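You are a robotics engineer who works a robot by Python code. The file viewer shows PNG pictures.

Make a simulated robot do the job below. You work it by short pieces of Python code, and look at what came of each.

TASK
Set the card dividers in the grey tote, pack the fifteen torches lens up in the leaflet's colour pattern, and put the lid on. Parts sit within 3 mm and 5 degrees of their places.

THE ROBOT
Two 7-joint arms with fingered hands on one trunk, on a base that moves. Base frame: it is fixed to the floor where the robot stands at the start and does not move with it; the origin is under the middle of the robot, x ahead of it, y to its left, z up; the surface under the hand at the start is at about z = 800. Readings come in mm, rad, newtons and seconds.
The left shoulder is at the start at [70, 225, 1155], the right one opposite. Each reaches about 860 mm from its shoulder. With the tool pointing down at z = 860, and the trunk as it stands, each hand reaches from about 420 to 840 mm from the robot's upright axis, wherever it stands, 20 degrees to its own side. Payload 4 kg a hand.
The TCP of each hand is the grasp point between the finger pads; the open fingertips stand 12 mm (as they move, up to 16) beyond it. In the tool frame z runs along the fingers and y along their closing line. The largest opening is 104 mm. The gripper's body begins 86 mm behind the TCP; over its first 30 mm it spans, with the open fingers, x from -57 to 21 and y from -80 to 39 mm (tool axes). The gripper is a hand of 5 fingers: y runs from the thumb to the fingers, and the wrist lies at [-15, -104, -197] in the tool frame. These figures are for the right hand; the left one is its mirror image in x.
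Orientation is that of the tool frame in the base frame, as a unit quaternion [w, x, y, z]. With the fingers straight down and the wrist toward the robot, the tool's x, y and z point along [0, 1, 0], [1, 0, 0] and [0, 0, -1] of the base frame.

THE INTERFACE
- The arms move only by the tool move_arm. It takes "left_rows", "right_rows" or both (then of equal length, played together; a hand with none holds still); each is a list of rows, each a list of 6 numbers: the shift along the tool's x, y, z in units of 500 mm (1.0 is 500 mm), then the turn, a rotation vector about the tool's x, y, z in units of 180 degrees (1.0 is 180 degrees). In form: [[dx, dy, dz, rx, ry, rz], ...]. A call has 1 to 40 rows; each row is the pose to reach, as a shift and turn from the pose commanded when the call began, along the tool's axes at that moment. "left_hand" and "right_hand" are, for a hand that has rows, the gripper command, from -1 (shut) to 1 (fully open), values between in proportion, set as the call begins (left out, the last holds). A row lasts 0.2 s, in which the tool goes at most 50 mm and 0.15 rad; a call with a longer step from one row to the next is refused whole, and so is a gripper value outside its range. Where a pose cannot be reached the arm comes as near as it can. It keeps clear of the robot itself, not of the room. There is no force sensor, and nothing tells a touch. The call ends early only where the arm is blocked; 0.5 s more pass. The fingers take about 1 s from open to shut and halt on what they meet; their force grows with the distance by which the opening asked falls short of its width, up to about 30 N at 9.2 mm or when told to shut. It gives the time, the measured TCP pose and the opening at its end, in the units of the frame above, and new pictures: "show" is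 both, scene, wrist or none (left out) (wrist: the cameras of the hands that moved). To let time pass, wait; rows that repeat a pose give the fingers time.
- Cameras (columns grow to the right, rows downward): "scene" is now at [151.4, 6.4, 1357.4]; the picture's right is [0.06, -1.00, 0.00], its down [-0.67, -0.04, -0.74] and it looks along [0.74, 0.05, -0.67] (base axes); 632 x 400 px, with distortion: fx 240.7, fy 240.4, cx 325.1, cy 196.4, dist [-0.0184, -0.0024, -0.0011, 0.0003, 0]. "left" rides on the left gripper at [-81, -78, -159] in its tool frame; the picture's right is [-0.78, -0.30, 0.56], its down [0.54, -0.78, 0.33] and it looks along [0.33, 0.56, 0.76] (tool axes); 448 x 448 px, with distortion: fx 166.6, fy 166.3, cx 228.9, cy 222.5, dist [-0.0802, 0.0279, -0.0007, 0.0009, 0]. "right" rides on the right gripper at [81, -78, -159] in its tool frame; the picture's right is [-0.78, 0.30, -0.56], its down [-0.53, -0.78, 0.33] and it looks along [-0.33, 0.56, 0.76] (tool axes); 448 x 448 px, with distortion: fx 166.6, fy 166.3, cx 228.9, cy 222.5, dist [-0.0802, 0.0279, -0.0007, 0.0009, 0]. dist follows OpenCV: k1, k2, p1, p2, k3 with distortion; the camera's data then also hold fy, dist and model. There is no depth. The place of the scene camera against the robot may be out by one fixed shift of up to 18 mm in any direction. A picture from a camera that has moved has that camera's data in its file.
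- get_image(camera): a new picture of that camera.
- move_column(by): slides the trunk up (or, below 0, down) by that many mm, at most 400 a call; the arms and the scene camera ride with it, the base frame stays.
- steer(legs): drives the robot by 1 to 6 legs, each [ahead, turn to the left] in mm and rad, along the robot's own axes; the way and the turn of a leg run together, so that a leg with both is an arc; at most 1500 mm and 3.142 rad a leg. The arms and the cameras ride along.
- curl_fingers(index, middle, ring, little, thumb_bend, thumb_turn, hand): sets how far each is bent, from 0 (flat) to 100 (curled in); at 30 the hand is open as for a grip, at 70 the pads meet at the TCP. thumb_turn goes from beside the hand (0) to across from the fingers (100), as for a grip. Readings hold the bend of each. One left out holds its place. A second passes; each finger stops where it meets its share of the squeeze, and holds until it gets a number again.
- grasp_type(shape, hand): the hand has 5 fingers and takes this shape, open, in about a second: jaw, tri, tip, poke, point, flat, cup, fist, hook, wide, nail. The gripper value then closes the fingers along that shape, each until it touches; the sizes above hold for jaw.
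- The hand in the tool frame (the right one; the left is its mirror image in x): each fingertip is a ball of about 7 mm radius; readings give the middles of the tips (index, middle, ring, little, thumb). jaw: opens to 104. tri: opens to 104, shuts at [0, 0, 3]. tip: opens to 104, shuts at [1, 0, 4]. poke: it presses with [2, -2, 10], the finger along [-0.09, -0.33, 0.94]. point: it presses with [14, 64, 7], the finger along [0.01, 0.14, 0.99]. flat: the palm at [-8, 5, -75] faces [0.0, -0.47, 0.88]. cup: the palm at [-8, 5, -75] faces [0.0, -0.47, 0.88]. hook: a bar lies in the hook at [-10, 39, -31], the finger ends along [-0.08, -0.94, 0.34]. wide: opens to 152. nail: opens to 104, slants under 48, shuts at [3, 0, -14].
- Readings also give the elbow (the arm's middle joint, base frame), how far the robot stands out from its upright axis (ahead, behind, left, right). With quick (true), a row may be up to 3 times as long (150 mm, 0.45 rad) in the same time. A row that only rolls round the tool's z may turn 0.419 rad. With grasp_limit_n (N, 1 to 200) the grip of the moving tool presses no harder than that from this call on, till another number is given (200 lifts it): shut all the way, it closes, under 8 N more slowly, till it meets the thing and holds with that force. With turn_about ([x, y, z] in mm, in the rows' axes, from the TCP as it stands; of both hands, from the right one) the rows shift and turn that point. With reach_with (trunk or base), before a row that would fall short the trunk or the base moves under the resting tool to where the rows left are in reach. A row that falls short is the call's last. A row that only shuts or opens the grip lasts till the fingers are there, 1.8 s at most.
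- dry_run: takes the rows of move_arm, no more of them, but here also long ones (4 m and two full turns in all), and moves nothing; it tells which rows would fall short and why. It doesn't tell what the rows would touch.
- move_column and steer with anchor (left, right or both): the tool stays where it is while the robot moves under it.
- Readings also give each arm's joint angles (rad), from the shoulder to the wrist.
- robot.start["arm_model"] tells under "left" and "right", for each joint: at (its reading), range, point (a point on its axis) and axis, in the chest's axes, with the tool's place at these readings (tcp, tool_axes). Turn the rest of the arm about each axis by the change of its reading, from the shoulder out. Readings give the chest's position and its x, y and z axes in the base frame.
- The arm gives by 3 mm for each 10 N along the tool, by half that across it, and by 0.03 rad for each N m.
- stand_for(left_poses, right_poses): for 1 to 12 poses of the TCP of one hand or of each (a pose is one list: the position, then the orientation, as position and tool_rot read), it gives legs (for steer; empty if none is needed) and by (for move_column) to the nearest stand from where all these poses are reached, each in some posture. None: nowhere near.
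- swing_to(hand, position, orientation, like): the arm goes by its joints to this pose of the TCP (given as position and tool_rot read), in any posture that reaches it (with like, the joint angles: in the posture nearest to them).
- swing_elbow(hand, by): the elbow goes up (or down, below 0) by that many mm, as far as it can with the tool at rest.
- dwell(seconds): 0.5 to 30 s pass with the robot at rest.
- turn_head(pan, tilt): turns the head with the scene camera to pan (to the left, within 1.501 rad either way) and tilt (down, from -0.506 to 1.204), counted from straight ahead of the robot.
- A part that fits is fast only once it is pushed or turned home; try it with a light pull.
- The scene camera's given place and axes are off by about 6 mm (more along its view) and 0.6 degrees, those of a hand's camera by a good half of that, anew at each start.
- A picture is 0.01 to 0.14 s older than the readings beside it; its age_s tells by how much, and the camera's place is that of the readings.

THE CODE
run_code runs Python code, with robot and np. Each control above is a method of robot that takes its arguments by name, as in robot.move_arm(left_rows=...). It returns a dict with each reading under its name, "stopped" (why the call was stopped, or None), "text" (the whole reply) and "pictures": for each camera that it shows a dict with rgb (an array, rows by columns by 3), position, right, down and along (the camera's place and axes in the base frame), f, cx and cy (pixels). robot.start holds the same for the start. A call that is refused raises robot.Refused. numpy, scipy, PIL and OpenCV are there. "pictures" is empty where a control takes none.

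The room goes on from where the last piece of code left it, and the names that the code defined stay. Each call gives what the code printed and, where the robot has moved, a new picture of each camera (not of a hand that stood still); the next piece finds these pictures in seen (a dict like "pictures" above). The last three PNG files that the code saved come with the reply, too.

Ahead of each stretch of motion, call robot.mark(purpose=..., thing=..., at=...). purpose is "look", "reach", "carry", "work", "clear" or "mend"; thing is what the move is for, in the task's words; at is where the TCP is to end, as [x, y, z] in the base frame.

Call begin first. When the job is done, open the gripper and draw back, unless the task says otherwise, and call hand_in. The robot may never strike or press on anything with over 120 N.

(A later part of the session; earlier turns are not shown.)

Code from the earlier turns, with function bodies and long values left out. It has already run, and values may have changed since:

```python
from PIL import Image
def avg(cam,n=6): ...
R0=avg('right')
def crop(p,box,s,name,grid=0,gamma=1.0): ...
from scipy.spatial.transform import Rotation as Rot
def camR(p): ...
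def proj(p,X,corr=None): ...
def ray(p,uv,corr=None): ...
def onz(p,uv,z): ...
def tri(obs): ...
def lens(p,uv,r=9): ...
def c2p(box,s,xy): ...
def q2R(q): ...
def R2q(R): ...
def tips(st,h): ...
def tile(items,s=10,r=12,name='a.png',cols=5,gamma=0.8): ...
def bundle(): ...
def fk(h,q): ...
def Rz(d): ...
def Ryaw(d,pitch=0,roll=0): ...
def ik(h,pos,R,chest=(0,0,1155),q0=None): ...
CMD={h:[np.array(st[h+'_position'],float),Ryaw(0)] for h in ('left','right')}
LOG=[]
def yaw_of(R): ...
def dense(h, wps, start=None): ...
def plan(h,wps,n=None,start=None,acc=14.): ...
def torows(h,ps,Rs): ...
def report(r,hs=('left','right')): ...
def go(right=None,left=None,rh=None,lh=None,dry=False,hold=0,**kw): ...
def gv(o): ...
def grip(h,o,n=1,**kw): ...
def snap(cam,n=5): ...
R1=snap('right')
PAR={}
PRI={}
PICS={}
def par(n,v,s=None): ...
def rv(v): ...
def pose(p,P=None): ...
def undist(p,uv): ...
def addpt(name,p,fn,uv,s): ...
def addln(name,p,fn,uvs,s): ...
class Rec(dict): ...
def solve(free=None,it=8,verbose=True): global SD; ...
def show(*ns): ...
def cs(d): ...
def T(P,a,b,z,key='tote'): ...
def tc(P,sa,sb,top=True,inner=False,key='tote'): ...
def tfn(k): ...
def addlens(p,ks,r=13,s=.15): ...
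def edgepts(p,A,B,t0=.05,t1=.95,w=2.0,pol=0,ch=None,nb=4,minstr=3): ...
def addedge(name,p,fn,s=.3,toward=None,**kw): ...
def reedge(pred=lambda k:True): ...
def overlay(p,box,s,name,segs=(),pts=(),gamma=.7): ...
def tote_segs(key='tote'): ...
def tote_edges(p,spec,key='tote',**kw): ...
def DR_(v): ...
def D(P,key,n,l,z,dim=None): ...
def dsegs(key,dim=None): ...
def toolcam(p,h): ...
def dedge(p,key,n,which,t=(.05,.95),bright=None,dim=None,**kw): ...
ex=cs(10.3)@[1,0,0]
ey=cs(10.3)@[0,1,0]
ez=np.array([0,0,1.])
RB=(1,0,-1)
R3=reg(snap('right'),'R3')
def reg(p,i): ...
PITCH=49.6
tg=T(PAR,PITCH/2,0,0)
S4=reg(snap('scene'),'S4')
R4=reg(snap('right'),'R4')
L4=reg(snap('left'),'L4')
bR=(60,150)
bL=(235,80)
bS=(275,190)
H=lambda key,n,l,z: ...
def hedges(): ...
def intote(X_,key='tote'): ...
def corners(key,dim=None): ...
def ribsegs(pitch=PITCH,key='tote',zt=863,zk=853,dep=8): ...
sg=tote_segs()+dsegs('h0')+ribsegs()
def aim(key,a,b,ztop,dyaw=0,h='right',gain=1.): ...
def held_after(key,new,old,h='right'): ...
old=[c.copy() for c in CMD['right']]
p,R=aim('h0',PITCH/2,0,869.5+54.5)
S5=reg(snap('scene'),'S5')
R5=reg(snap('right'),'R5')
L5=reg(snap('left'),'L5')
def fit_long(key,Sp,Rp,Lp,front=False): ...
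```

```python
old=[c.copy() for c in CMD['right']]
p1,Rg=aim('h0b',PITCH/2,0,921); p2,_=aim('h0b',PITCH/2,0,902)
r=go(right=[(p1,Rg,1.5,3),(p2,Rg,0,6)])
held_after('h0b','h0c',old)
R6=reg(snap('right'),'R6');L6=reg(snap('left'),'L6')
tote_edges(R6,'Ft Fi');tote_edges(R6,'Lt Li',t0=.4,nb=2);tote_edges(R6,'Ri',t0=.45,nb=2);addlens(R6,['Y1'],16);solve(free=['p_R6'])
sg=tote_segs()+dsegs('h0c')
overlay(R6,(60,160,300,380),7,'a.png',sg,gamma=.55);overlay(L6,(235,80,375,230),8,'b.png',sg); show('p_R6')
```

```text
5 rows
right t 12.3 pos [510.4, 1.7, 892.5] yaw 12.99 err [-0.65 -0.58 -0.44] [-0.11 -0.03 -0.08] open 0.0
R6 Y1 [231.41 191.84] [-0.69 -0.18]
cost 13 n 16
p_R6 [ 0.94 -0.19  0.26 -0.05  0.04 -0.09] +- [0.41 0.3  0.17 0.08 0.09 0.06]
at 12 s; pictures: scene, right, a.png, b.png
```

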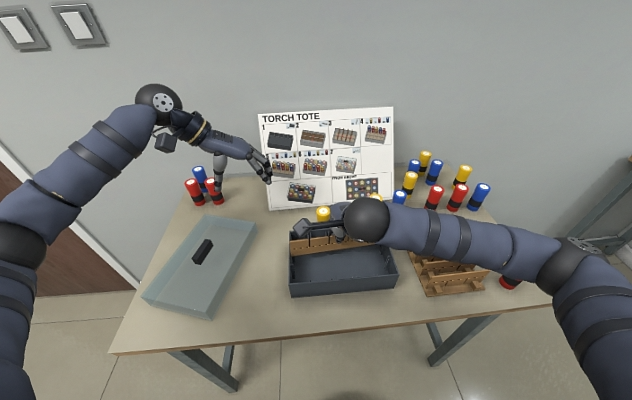

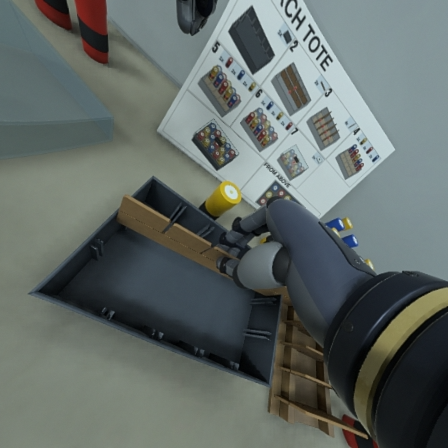

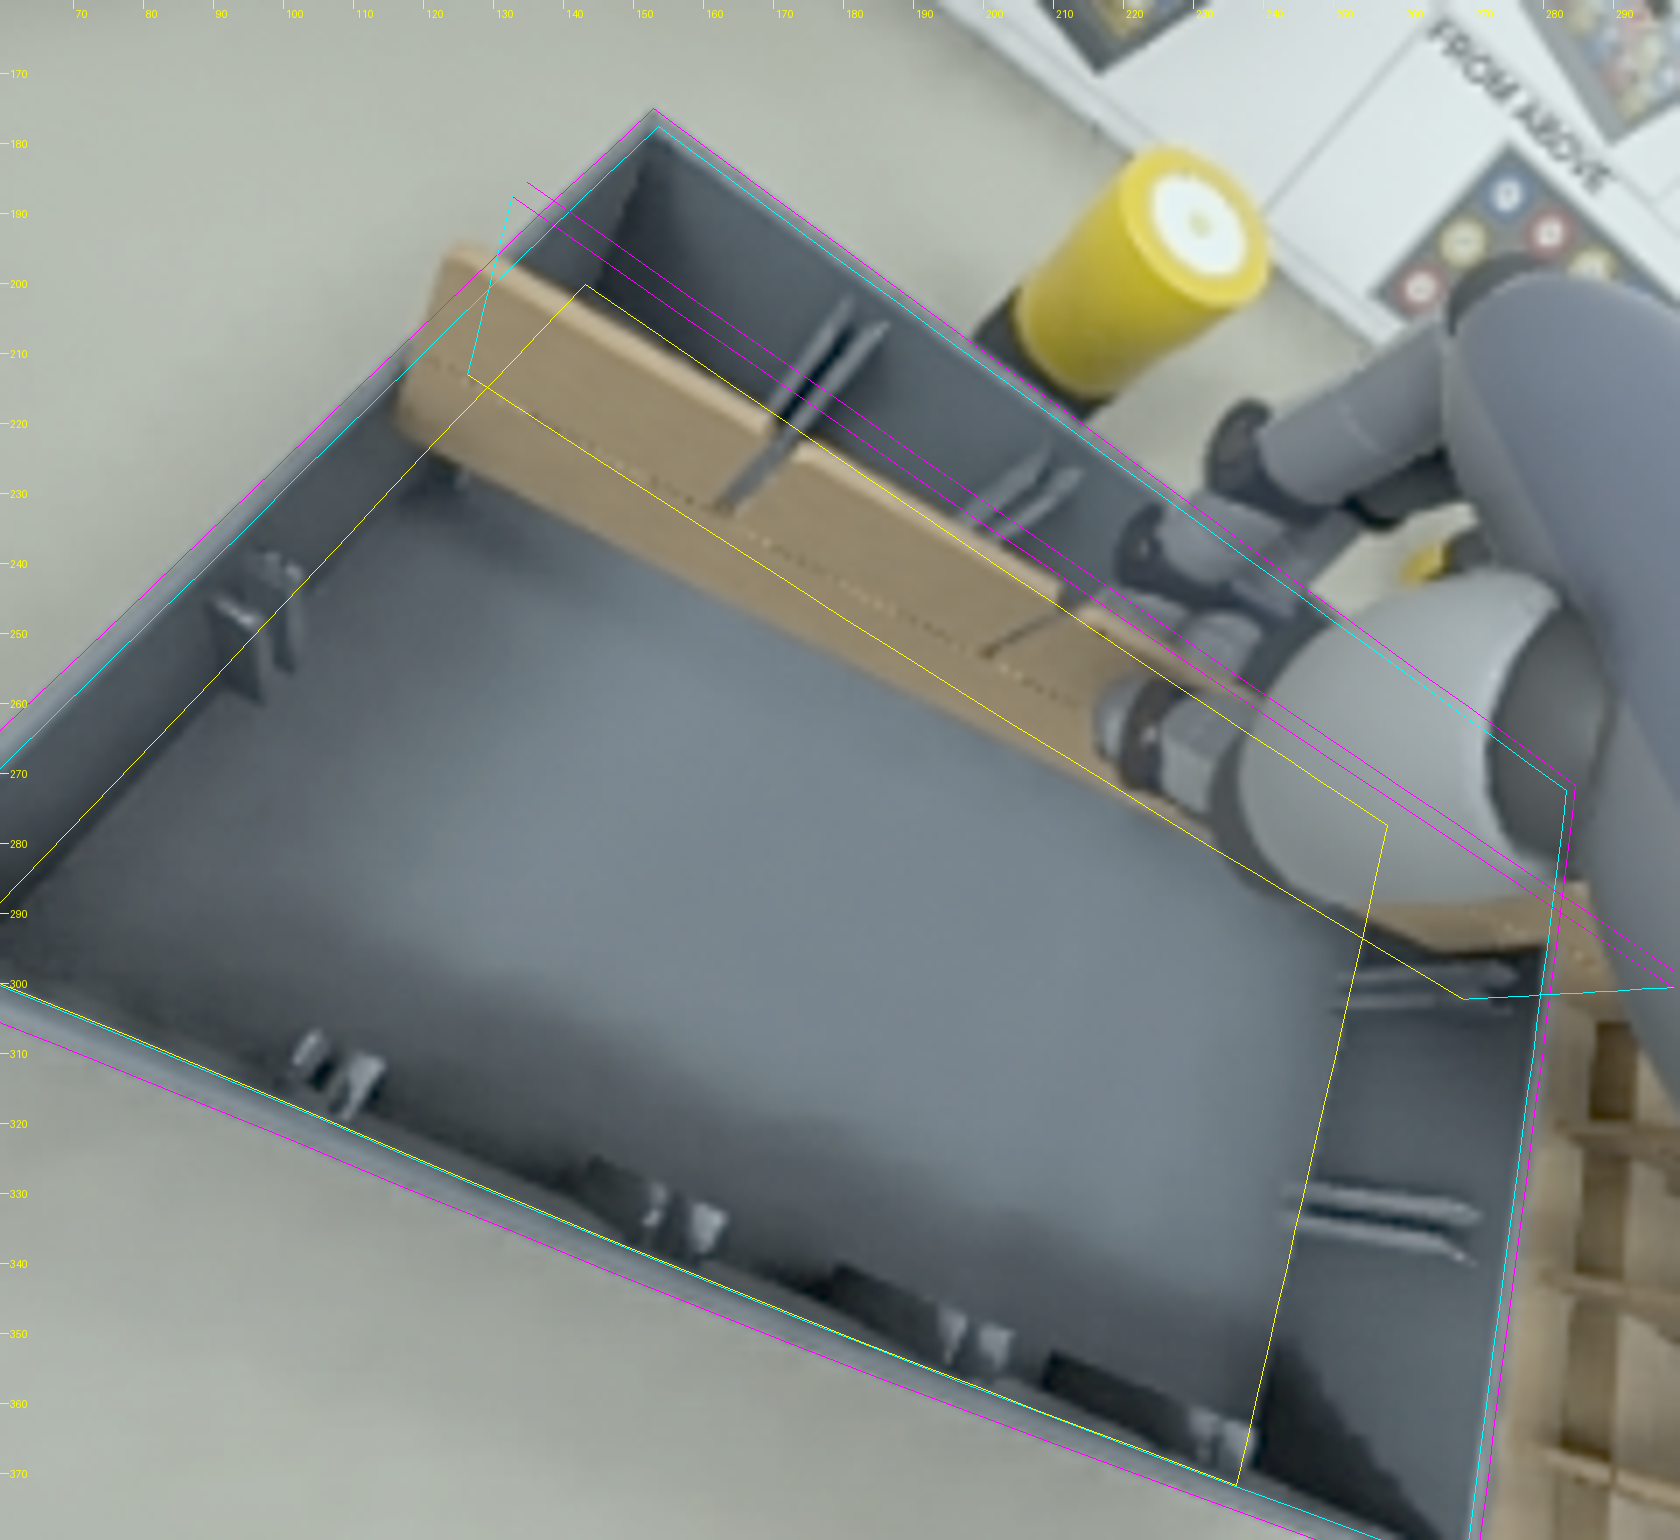

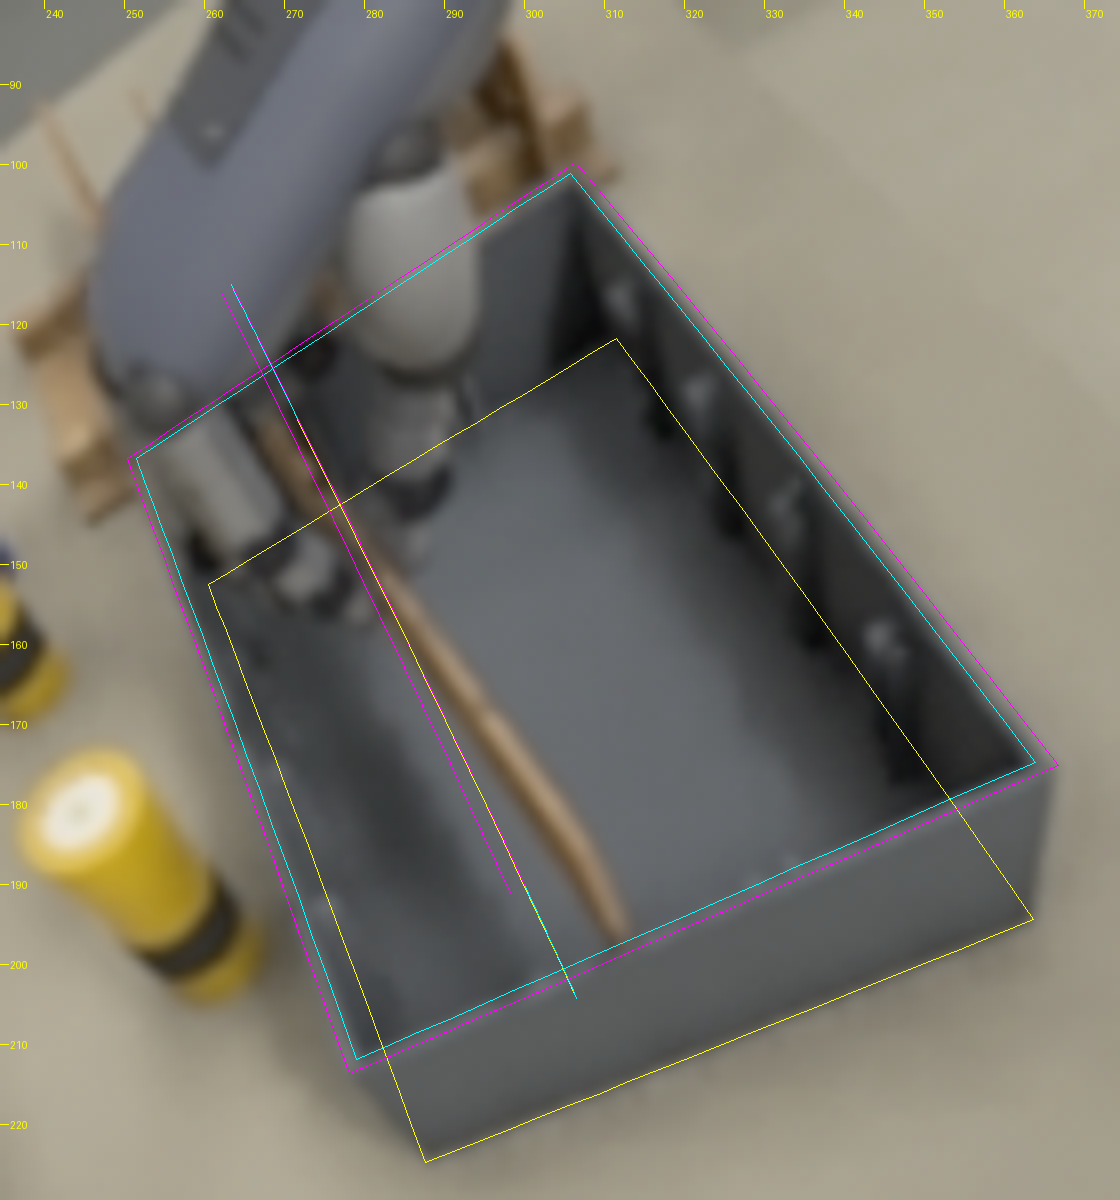

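```python
for rr,c in LOG: print(rr['t'],rr['right_bend'],rr['right_fingertips'][0],rr['right_fingertips'][1],rr['right_fingertips'][4],rr['right_opening'])
print(r['text'])
S6=reg(snap('scene'),'S6')
par('h0c',PAR['h0c']+[0,0,0,6,0,0],[10,10,5,10,10,5])
for nm,p,b,s,xy,a in [('a',R6,(60,160),7,(457,248),(0,1,0)),('b',R6,(60,160),7,(391,427),(-1,1,-1)),('c',R6,(60,160),7,(1440,951),(-1,-1,-1)),('d',L6,bL,8,(578,845),(0,1,0))]:
    addpt('h0'+nm,p,H('h0c',*a),c2p(b,s,xy),.7)
addlens(L6,['Y1','R5','B5'],16);addlens(S6,['Y4','B3','R4','R5','B5'],9)
solve(free=['h0c','p_L6','p_S6'])
key='h0c';Rp=R6;Lp=L6;Sp=S6
dedge(Rp,key,1,'t',(.04,.36),-ex,ch=RB,w=2.5);dedge(Rp,key,-1,'b',(.02,.62),ez,ch=RB,w=2.5);dedge(Rp,key,-1,'R',(.6,.9),ey,ch=RB,w=1.8,nb=2);dedge(Sp,key,-1,'b',(.02,.7),ez,ch=RB,s=.4);dedge(Lp,key,1,'t',(.02,.35),-ex,ch=RB,nb=2,s=.5);dedge(Lp,key,-1,'t',(.02,.35),ex,ch=RB,s=.5,nb=2)
solve(free=['h0c','p_L6','p_S6','p_R6']);show(key);corners(key)
ims=[Image.fromarray(p['rgb']).crop((200,195,295,300)).resize((570,630),Image.BICUBIC) for p in (R3,R5,R6)]
o=Image.new('RGB',(1710,630))
for i,m in enumerate(ims): o.paste(m,(570*i,0))
o.save('a.png'); overlay(S6,(275,205,410,305),10,'c.png',dsegs(key)); overlay(R6,(100,170,300,330),8,'b.png',dsegs(key))
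```

```text
3.8 [63.0, 63.0, 95.0, 96.0, 63.0, 100.0] [9.0, 16.3, 4.3] [-7.9, 16.1, 4.1] [-0.5, -16.8, 2.7] 18.0
5.2 [63.0, 63.0, 95.0, 96.0, 63.0, 100.0] [9.0, 16.3, 4.3] [-7.9, 16.1, 4.1] [-0.5, -16.8, 2.7] 18.0
9.8 [70.0, 70.0, 100.0, 100.0, 70.0, 100.0] [7.9, 7.5, 4.3] [-9.8, 5.8, 4.9] [-1.1, -6.3, 3.4] 0.0
11.0 [70.0, 70.0, 100.0, 100.0, 70.0, 100.0] [7.9, 7.5, 4.3] [-9.8, 5.8, 4.9] [-1.1, -6.3, 3.4] 0.0
12.3 [70.0, 69.0, 100.0, 100.0, 70.0, 100.0] [8.5, 5.5, 4.3] [-6.7, 6.1, 5.2] [-1.1, -6.3, 3.4] 0.0
t: 12.3
left_position: [570.3, 236.6, 998.0]
left_tool_rot: [0.003, 0.985, 0.175, 0.0]
left_opening: 103.7
left_shape: jaw
left_bend: [30.0, 30.0, 30.0, 30.0, 30.0, 97.0]
left_fingertips: [[-6.6, 58.0, 3.1], [11.4, 59.2, 3.4], [28.2, 59.7, -0.3], [43.1, 57.8, -19.4], [-0.6, -58.3, 1.1]]
left_joint angles: [1.243, 0.88, -0.946, 1.511, 1.735, -1.405, -0.658]
left_elbow: [283.3, 468.8, 1099.6]
right_position: [510.4, 1.7, 892.5]
right_tool_rot: [0.018, 0.622, 0.782, 0.029]
right_opening: 0.0
right_shape: tri
right_bend: [70.0, 69.0, 100.0, 100.0, 70.0, 100.0]
right_fingertips: [[8.5, 5.5, 4.3], [-6.7, 6.1, 5.2], [-24.7, -3.3, -64.7], [-37.2, -6.3, -70.7], [-1.1, -6.3, 3.4]]
right_joint angles: [1.176, 0.431, -1.386, 1.981, 0.569, -1.484, 1.246]
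right_elbow: [354.6, -346.6, 1040.8]
right joints allow a turn about the tool's z of: [1.92, -3.84]
trunk travel left (down, up): [-650.0, 290.0]
robot x, y, heading: [-2.8, 1.9, 0.002]
stands out: [639.0, 270.0, 547.0, 409.0]
chest position: [-0.8, 0.3, 1156.3]
chest axes: [[1.0, 0.0, -0.0002], [0.0, 1.0, 0.0], [0.0002, 0.0, 1.0]]
head pan, tilt: [0.063, 0.733]
L6 Y1 [244.56 180.88] [0.02 0.17]
L6 R5 [198.81 379.95] [-0.11 -0.08]
L6 B5 [170.26 425.65] [-0.08 -0.08]
S6 Y4 [425.69 152.77] [ 0.01 -0.07]
S6 B3 [437.18 161.92] [0.12 0.04]
S6 R4 [190.08 181.61] [-0.01 -0.03]
S6 R5 [210.03 180.5 ] [0.   0.03]
S6 B5 [197.19 168.59] [ 0.08 -0.04]
cost 3 n 24
cost 28 n 58
  big ('L6', 'h0c_t1_0.02') [-1.75 -1.78]
h0c [512.14   0.81 900.61  15.92   1.84   2.74] +- [0.33 0.44 0.59 0.14 0.29 0.31]
end 1 top [ 10.69 119.02 906.33] bottom [  8.64 121.44 851.42]
end -1 top [  36.89 -119.21  894.89] bottom [  34.85 -116.8   839.97]
at 12 s; pictures: a.png, c.png, b.png
```

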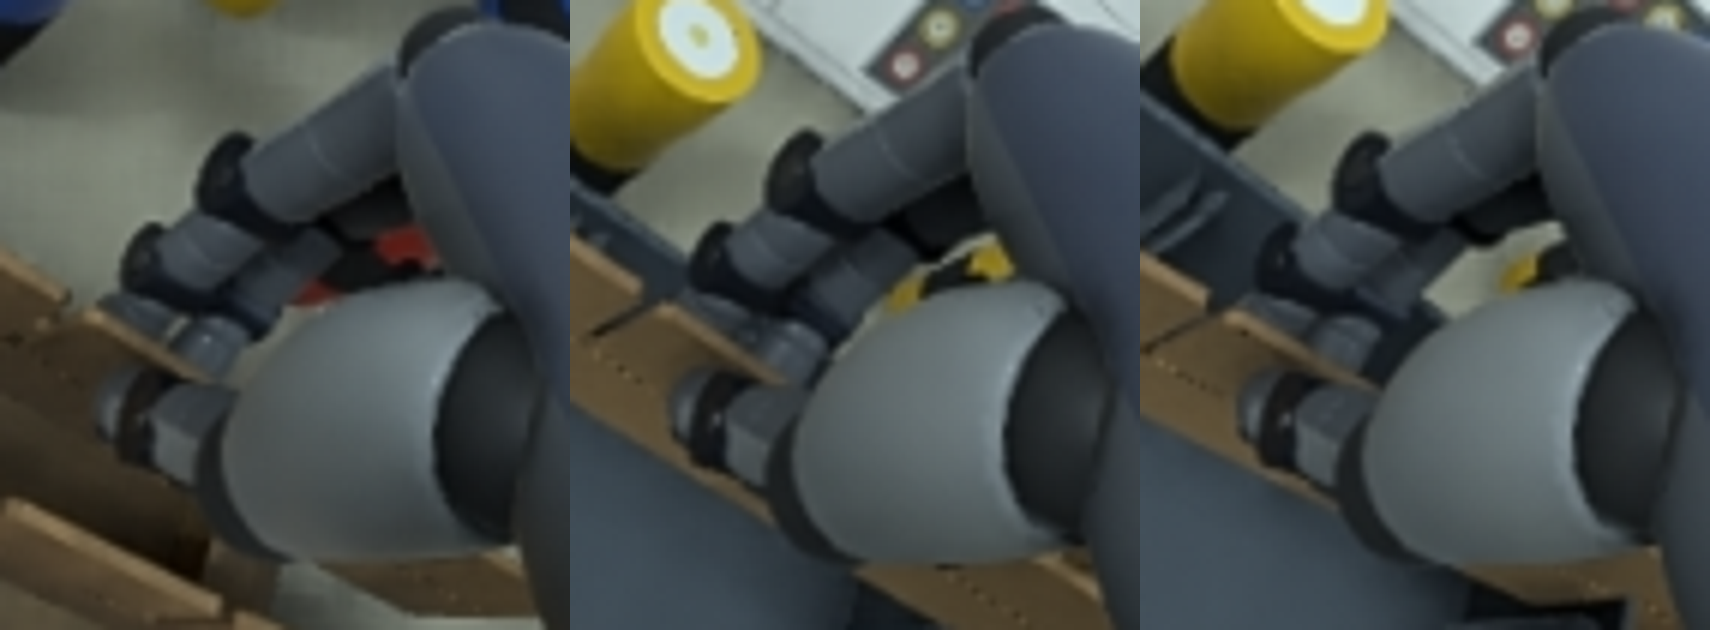

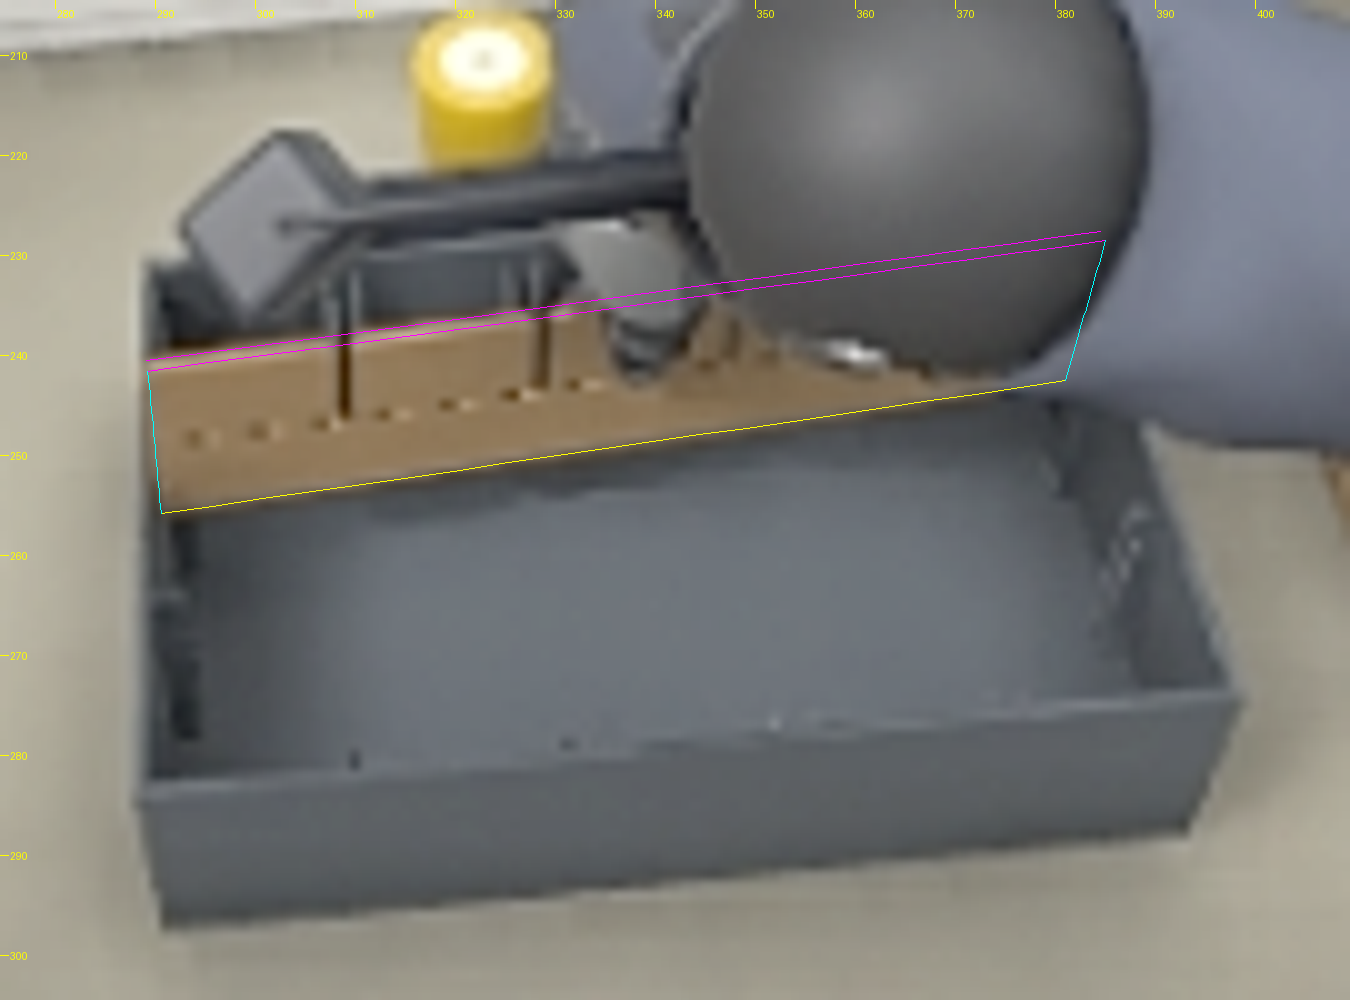

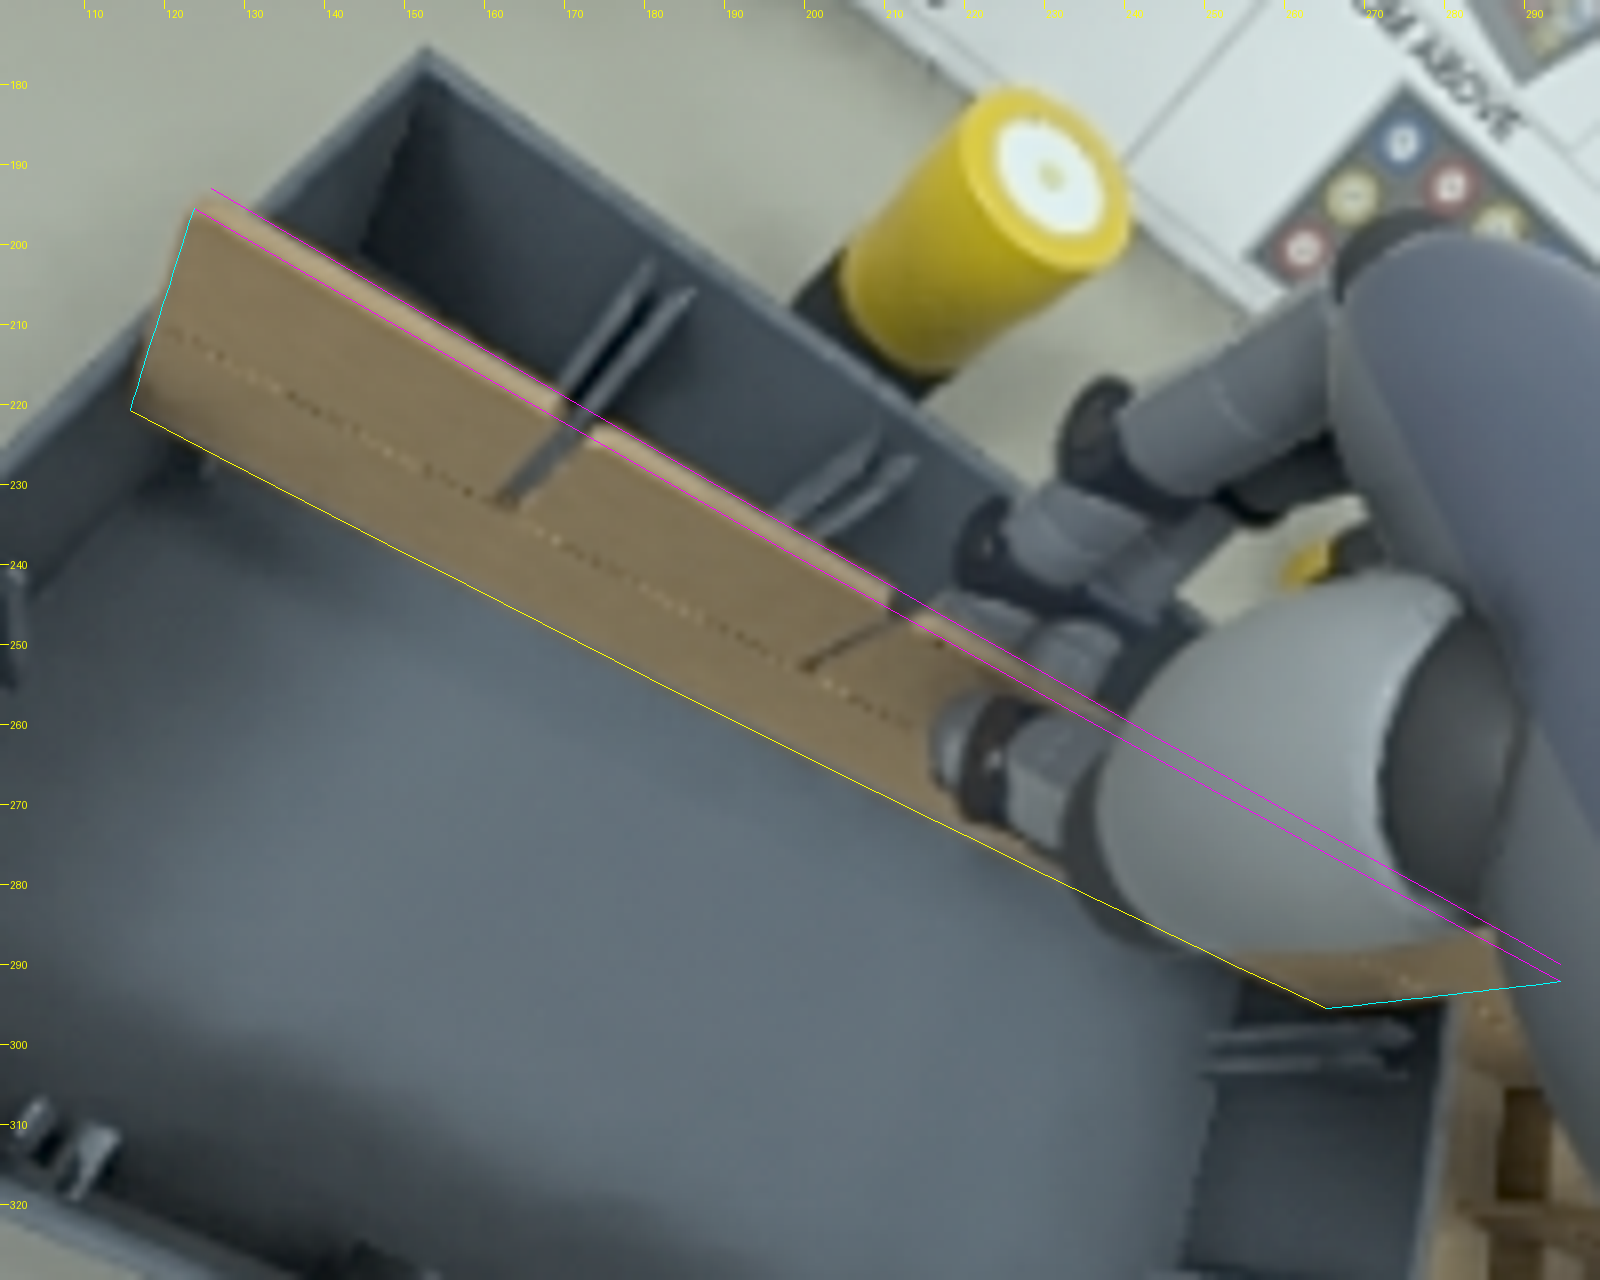

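```python
for rr,c in LOG: print(rr['t'],rr['right_fingertips'])
def strip(ps,box,s,name,gamma=.6):
    w,h=(box[2]-box[0])*s,(box[3]-box[1])*s; o=Image.new('RGB',(w*len(ps),h))
    for i,p in enumerate(ps): o.paste(Image.fromarray((255*(p['rgb']/255.)**gamma).astype(np.uint8)).crop(box).resize((w,h),Image.BICUBIC),(w*i,0))
    o.save(name)
strip([R4,R5,R6],(210,205,280,280),9,'a.png'); strip([L4,L5,L6],(230,70,305,165),8,'b.png')
```

```text
3.8 [[9.0, 16.3, 4.3], [-7.9, 16.1, 4.1], [-25.0, -6.7, -55.1], [-35.9, -8.5, -60.5], [-0.5, -16.8, 2.7]]
5.2 [[9.0, 16.3, 4.3], [-7.9, 16.1, 4.1], [-25.0, -6.7, -55.1], [-35.9, -8.5, -60.5], [-0.5, -16.8, 2.7]]
9.8 [[7.9, 7.5, 4.3], [-9.8, 5.8, 4.9], [-24.7, -3.3, -64.7], [-37.2, -6.3, -70.7], [-1.1, -6.3, 3.4]]
11.0 [[7.9, 7.5, 4.3], [-9.8, 5.8, 4.9], [-24.7, -3.3, -64.7], [-37.2, -6.3, -70.7], [-1.1, -6.3, 3.4]]
12.3 [[8.5, 5.5, 4.3], [-6.7, 6.1, 5.2], [-24.7, -3.3, -64.7], [-37.2, -6.3, -70.7], [-1.1, -6.3, 3.4]]
at 12 s; pictures: a.png, b.png
```

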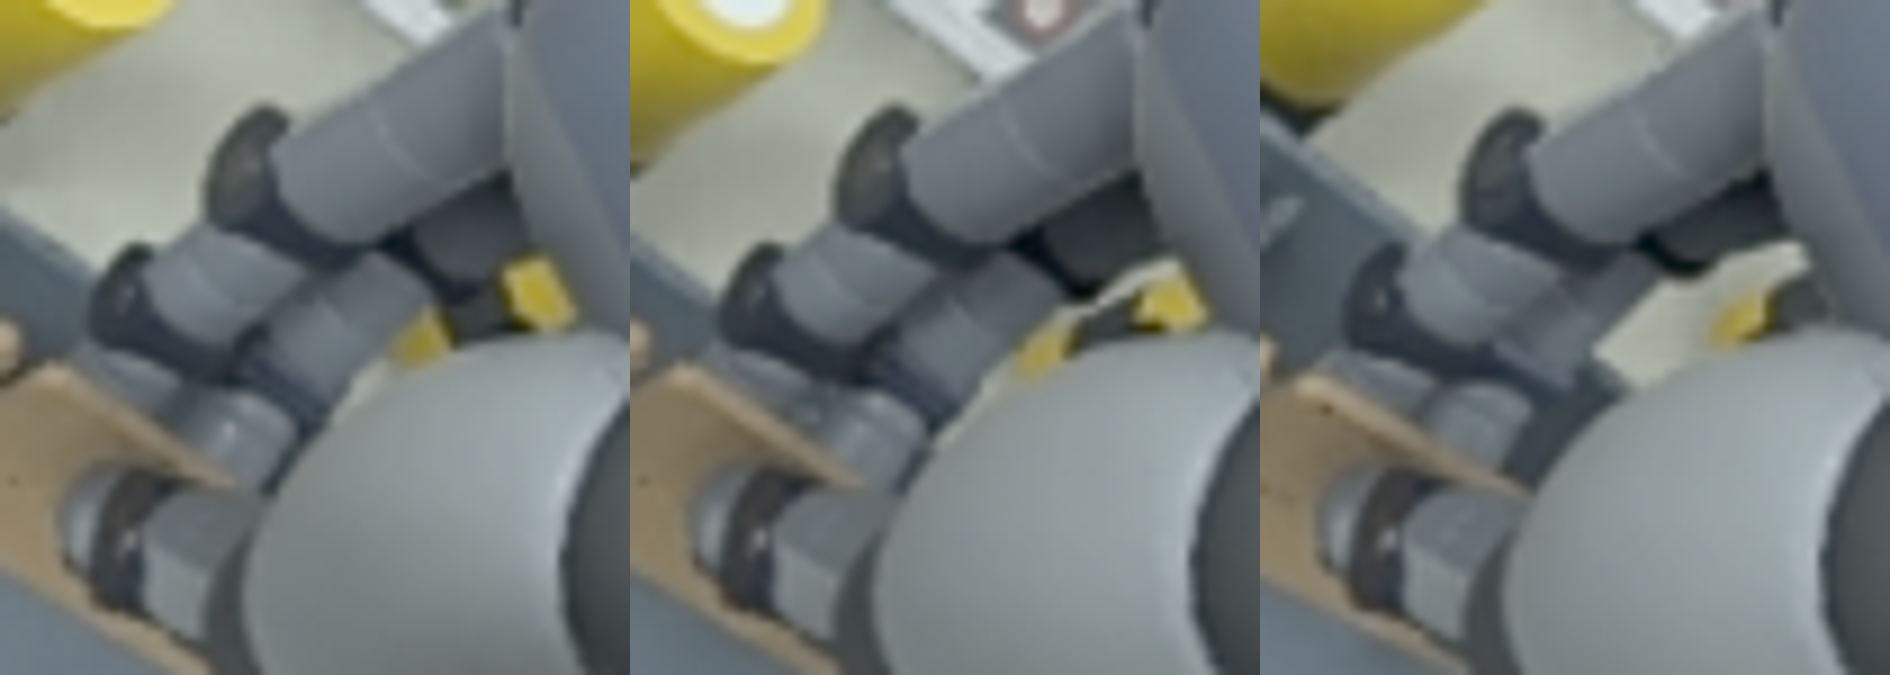

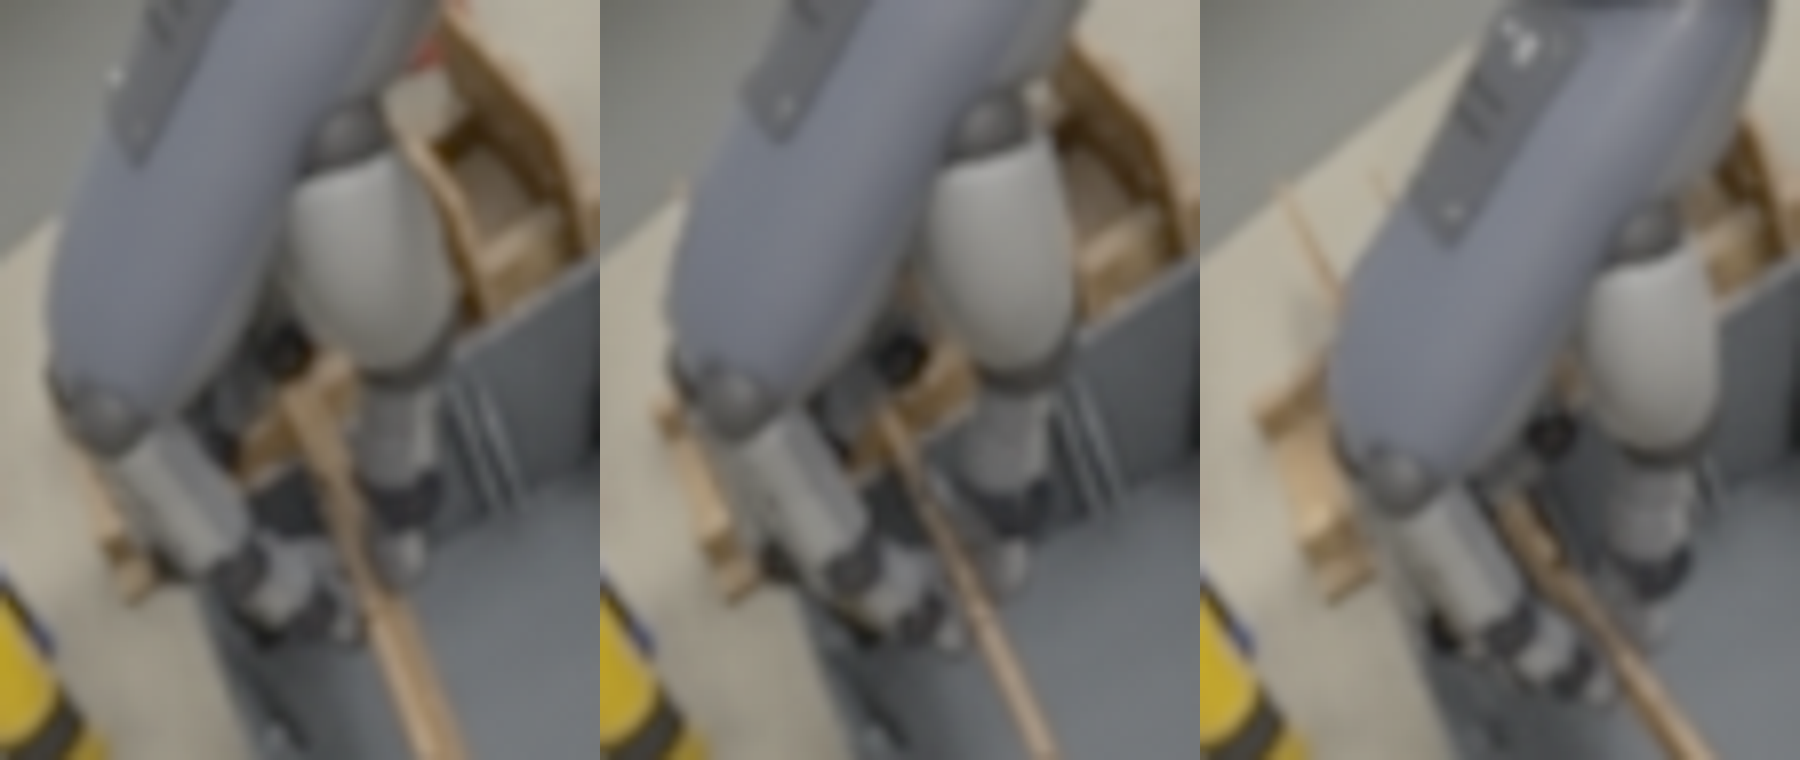

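```python
robot.mark(purpose='mend',thing='long card divider',at=[511,2,915])
old=[c.copy() for c in CMD['right']]
p,Rg=aim('h0c',PITCH/2,0,869.5+55)
r=go(right=[(old[0]+[0,-.7,27],old[1],4,12),(p,Rg,0,10)]); print(r['right_fingertips'])
held_after('h0c','h0d',old)
S7=reg(snap('scene'),'S7');R7=reg(snap('right'),'R7');L7=reg(snap('left'),'L7')
fit_long('h0d',S7,R7,L7)
```

```text
7 rows
right t 14.3 pos [512.3, 3.1, 916.5] yaw 6.84 err [-0.21  0.77 -0.24] [ 0.19  0.05 -0.11] open 0.0
[[7.4, 6.0, 3.8], [-10.6, 6.8, 3.9], [-24.7, -3.3, -64.7], [-37.2, -6.3, -70.7], [-1.1, -6.3, 3.4]]
R7 Y1 [213.22 198.56] [ 0.26 -0.25]
L7 Y1 [244.55 181.05] [0.08 0.17]
L7 R5 [198.87 380.1 ] [ 0.05 -0.14]
L7 B5 [170.32 425.84] [ 0.06 -0.14]
S7 Y4 [425.7 152.7] [ 0.02 -0.04]
S7 B3 [437.19 161.86] [0.12 0.09]
S7 R4 [190.06 181.52] [ 0.06 -0.03]
S7 R5 [210.01 180.41] [ 0.02 -0.02]
S7 B5 [197.18 168.51] [ 0.06 -0.03]
cost 237 n 784
  big ('S0', 'teBt') [ 0.18 -0.96  0.13 -0.99]
  big ('S1', 'teBt') [ 0.17 -1.35  0.17 -1.04]
  big ('R4', 'teBi') [-1.7]
  big ('L6', 'h0c_t1_0.02') [-1.75 -1.78]
h0d [509.1   -1.81 923.97   3.17  -6.14  -0.5 ] +- [1.17 1.29 2.08 0.63 1.31 1.53]
Ld [240.19  55.08   3.23] +- [0.87 0.74 0.1 ]
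tote [488.56  -3.07   9.56] +- [0.62 0.54 0.1 ]
end 1 top [ 33.95 117.16 922.93] bottom [ 39.75 116.02 868.17]
end -1 top [   6.99 -121.5   925.02] bottom [  12.79 -122.63  870.26]
at 14 s; pictures: scene, right, a.png, b.png, c.png
```

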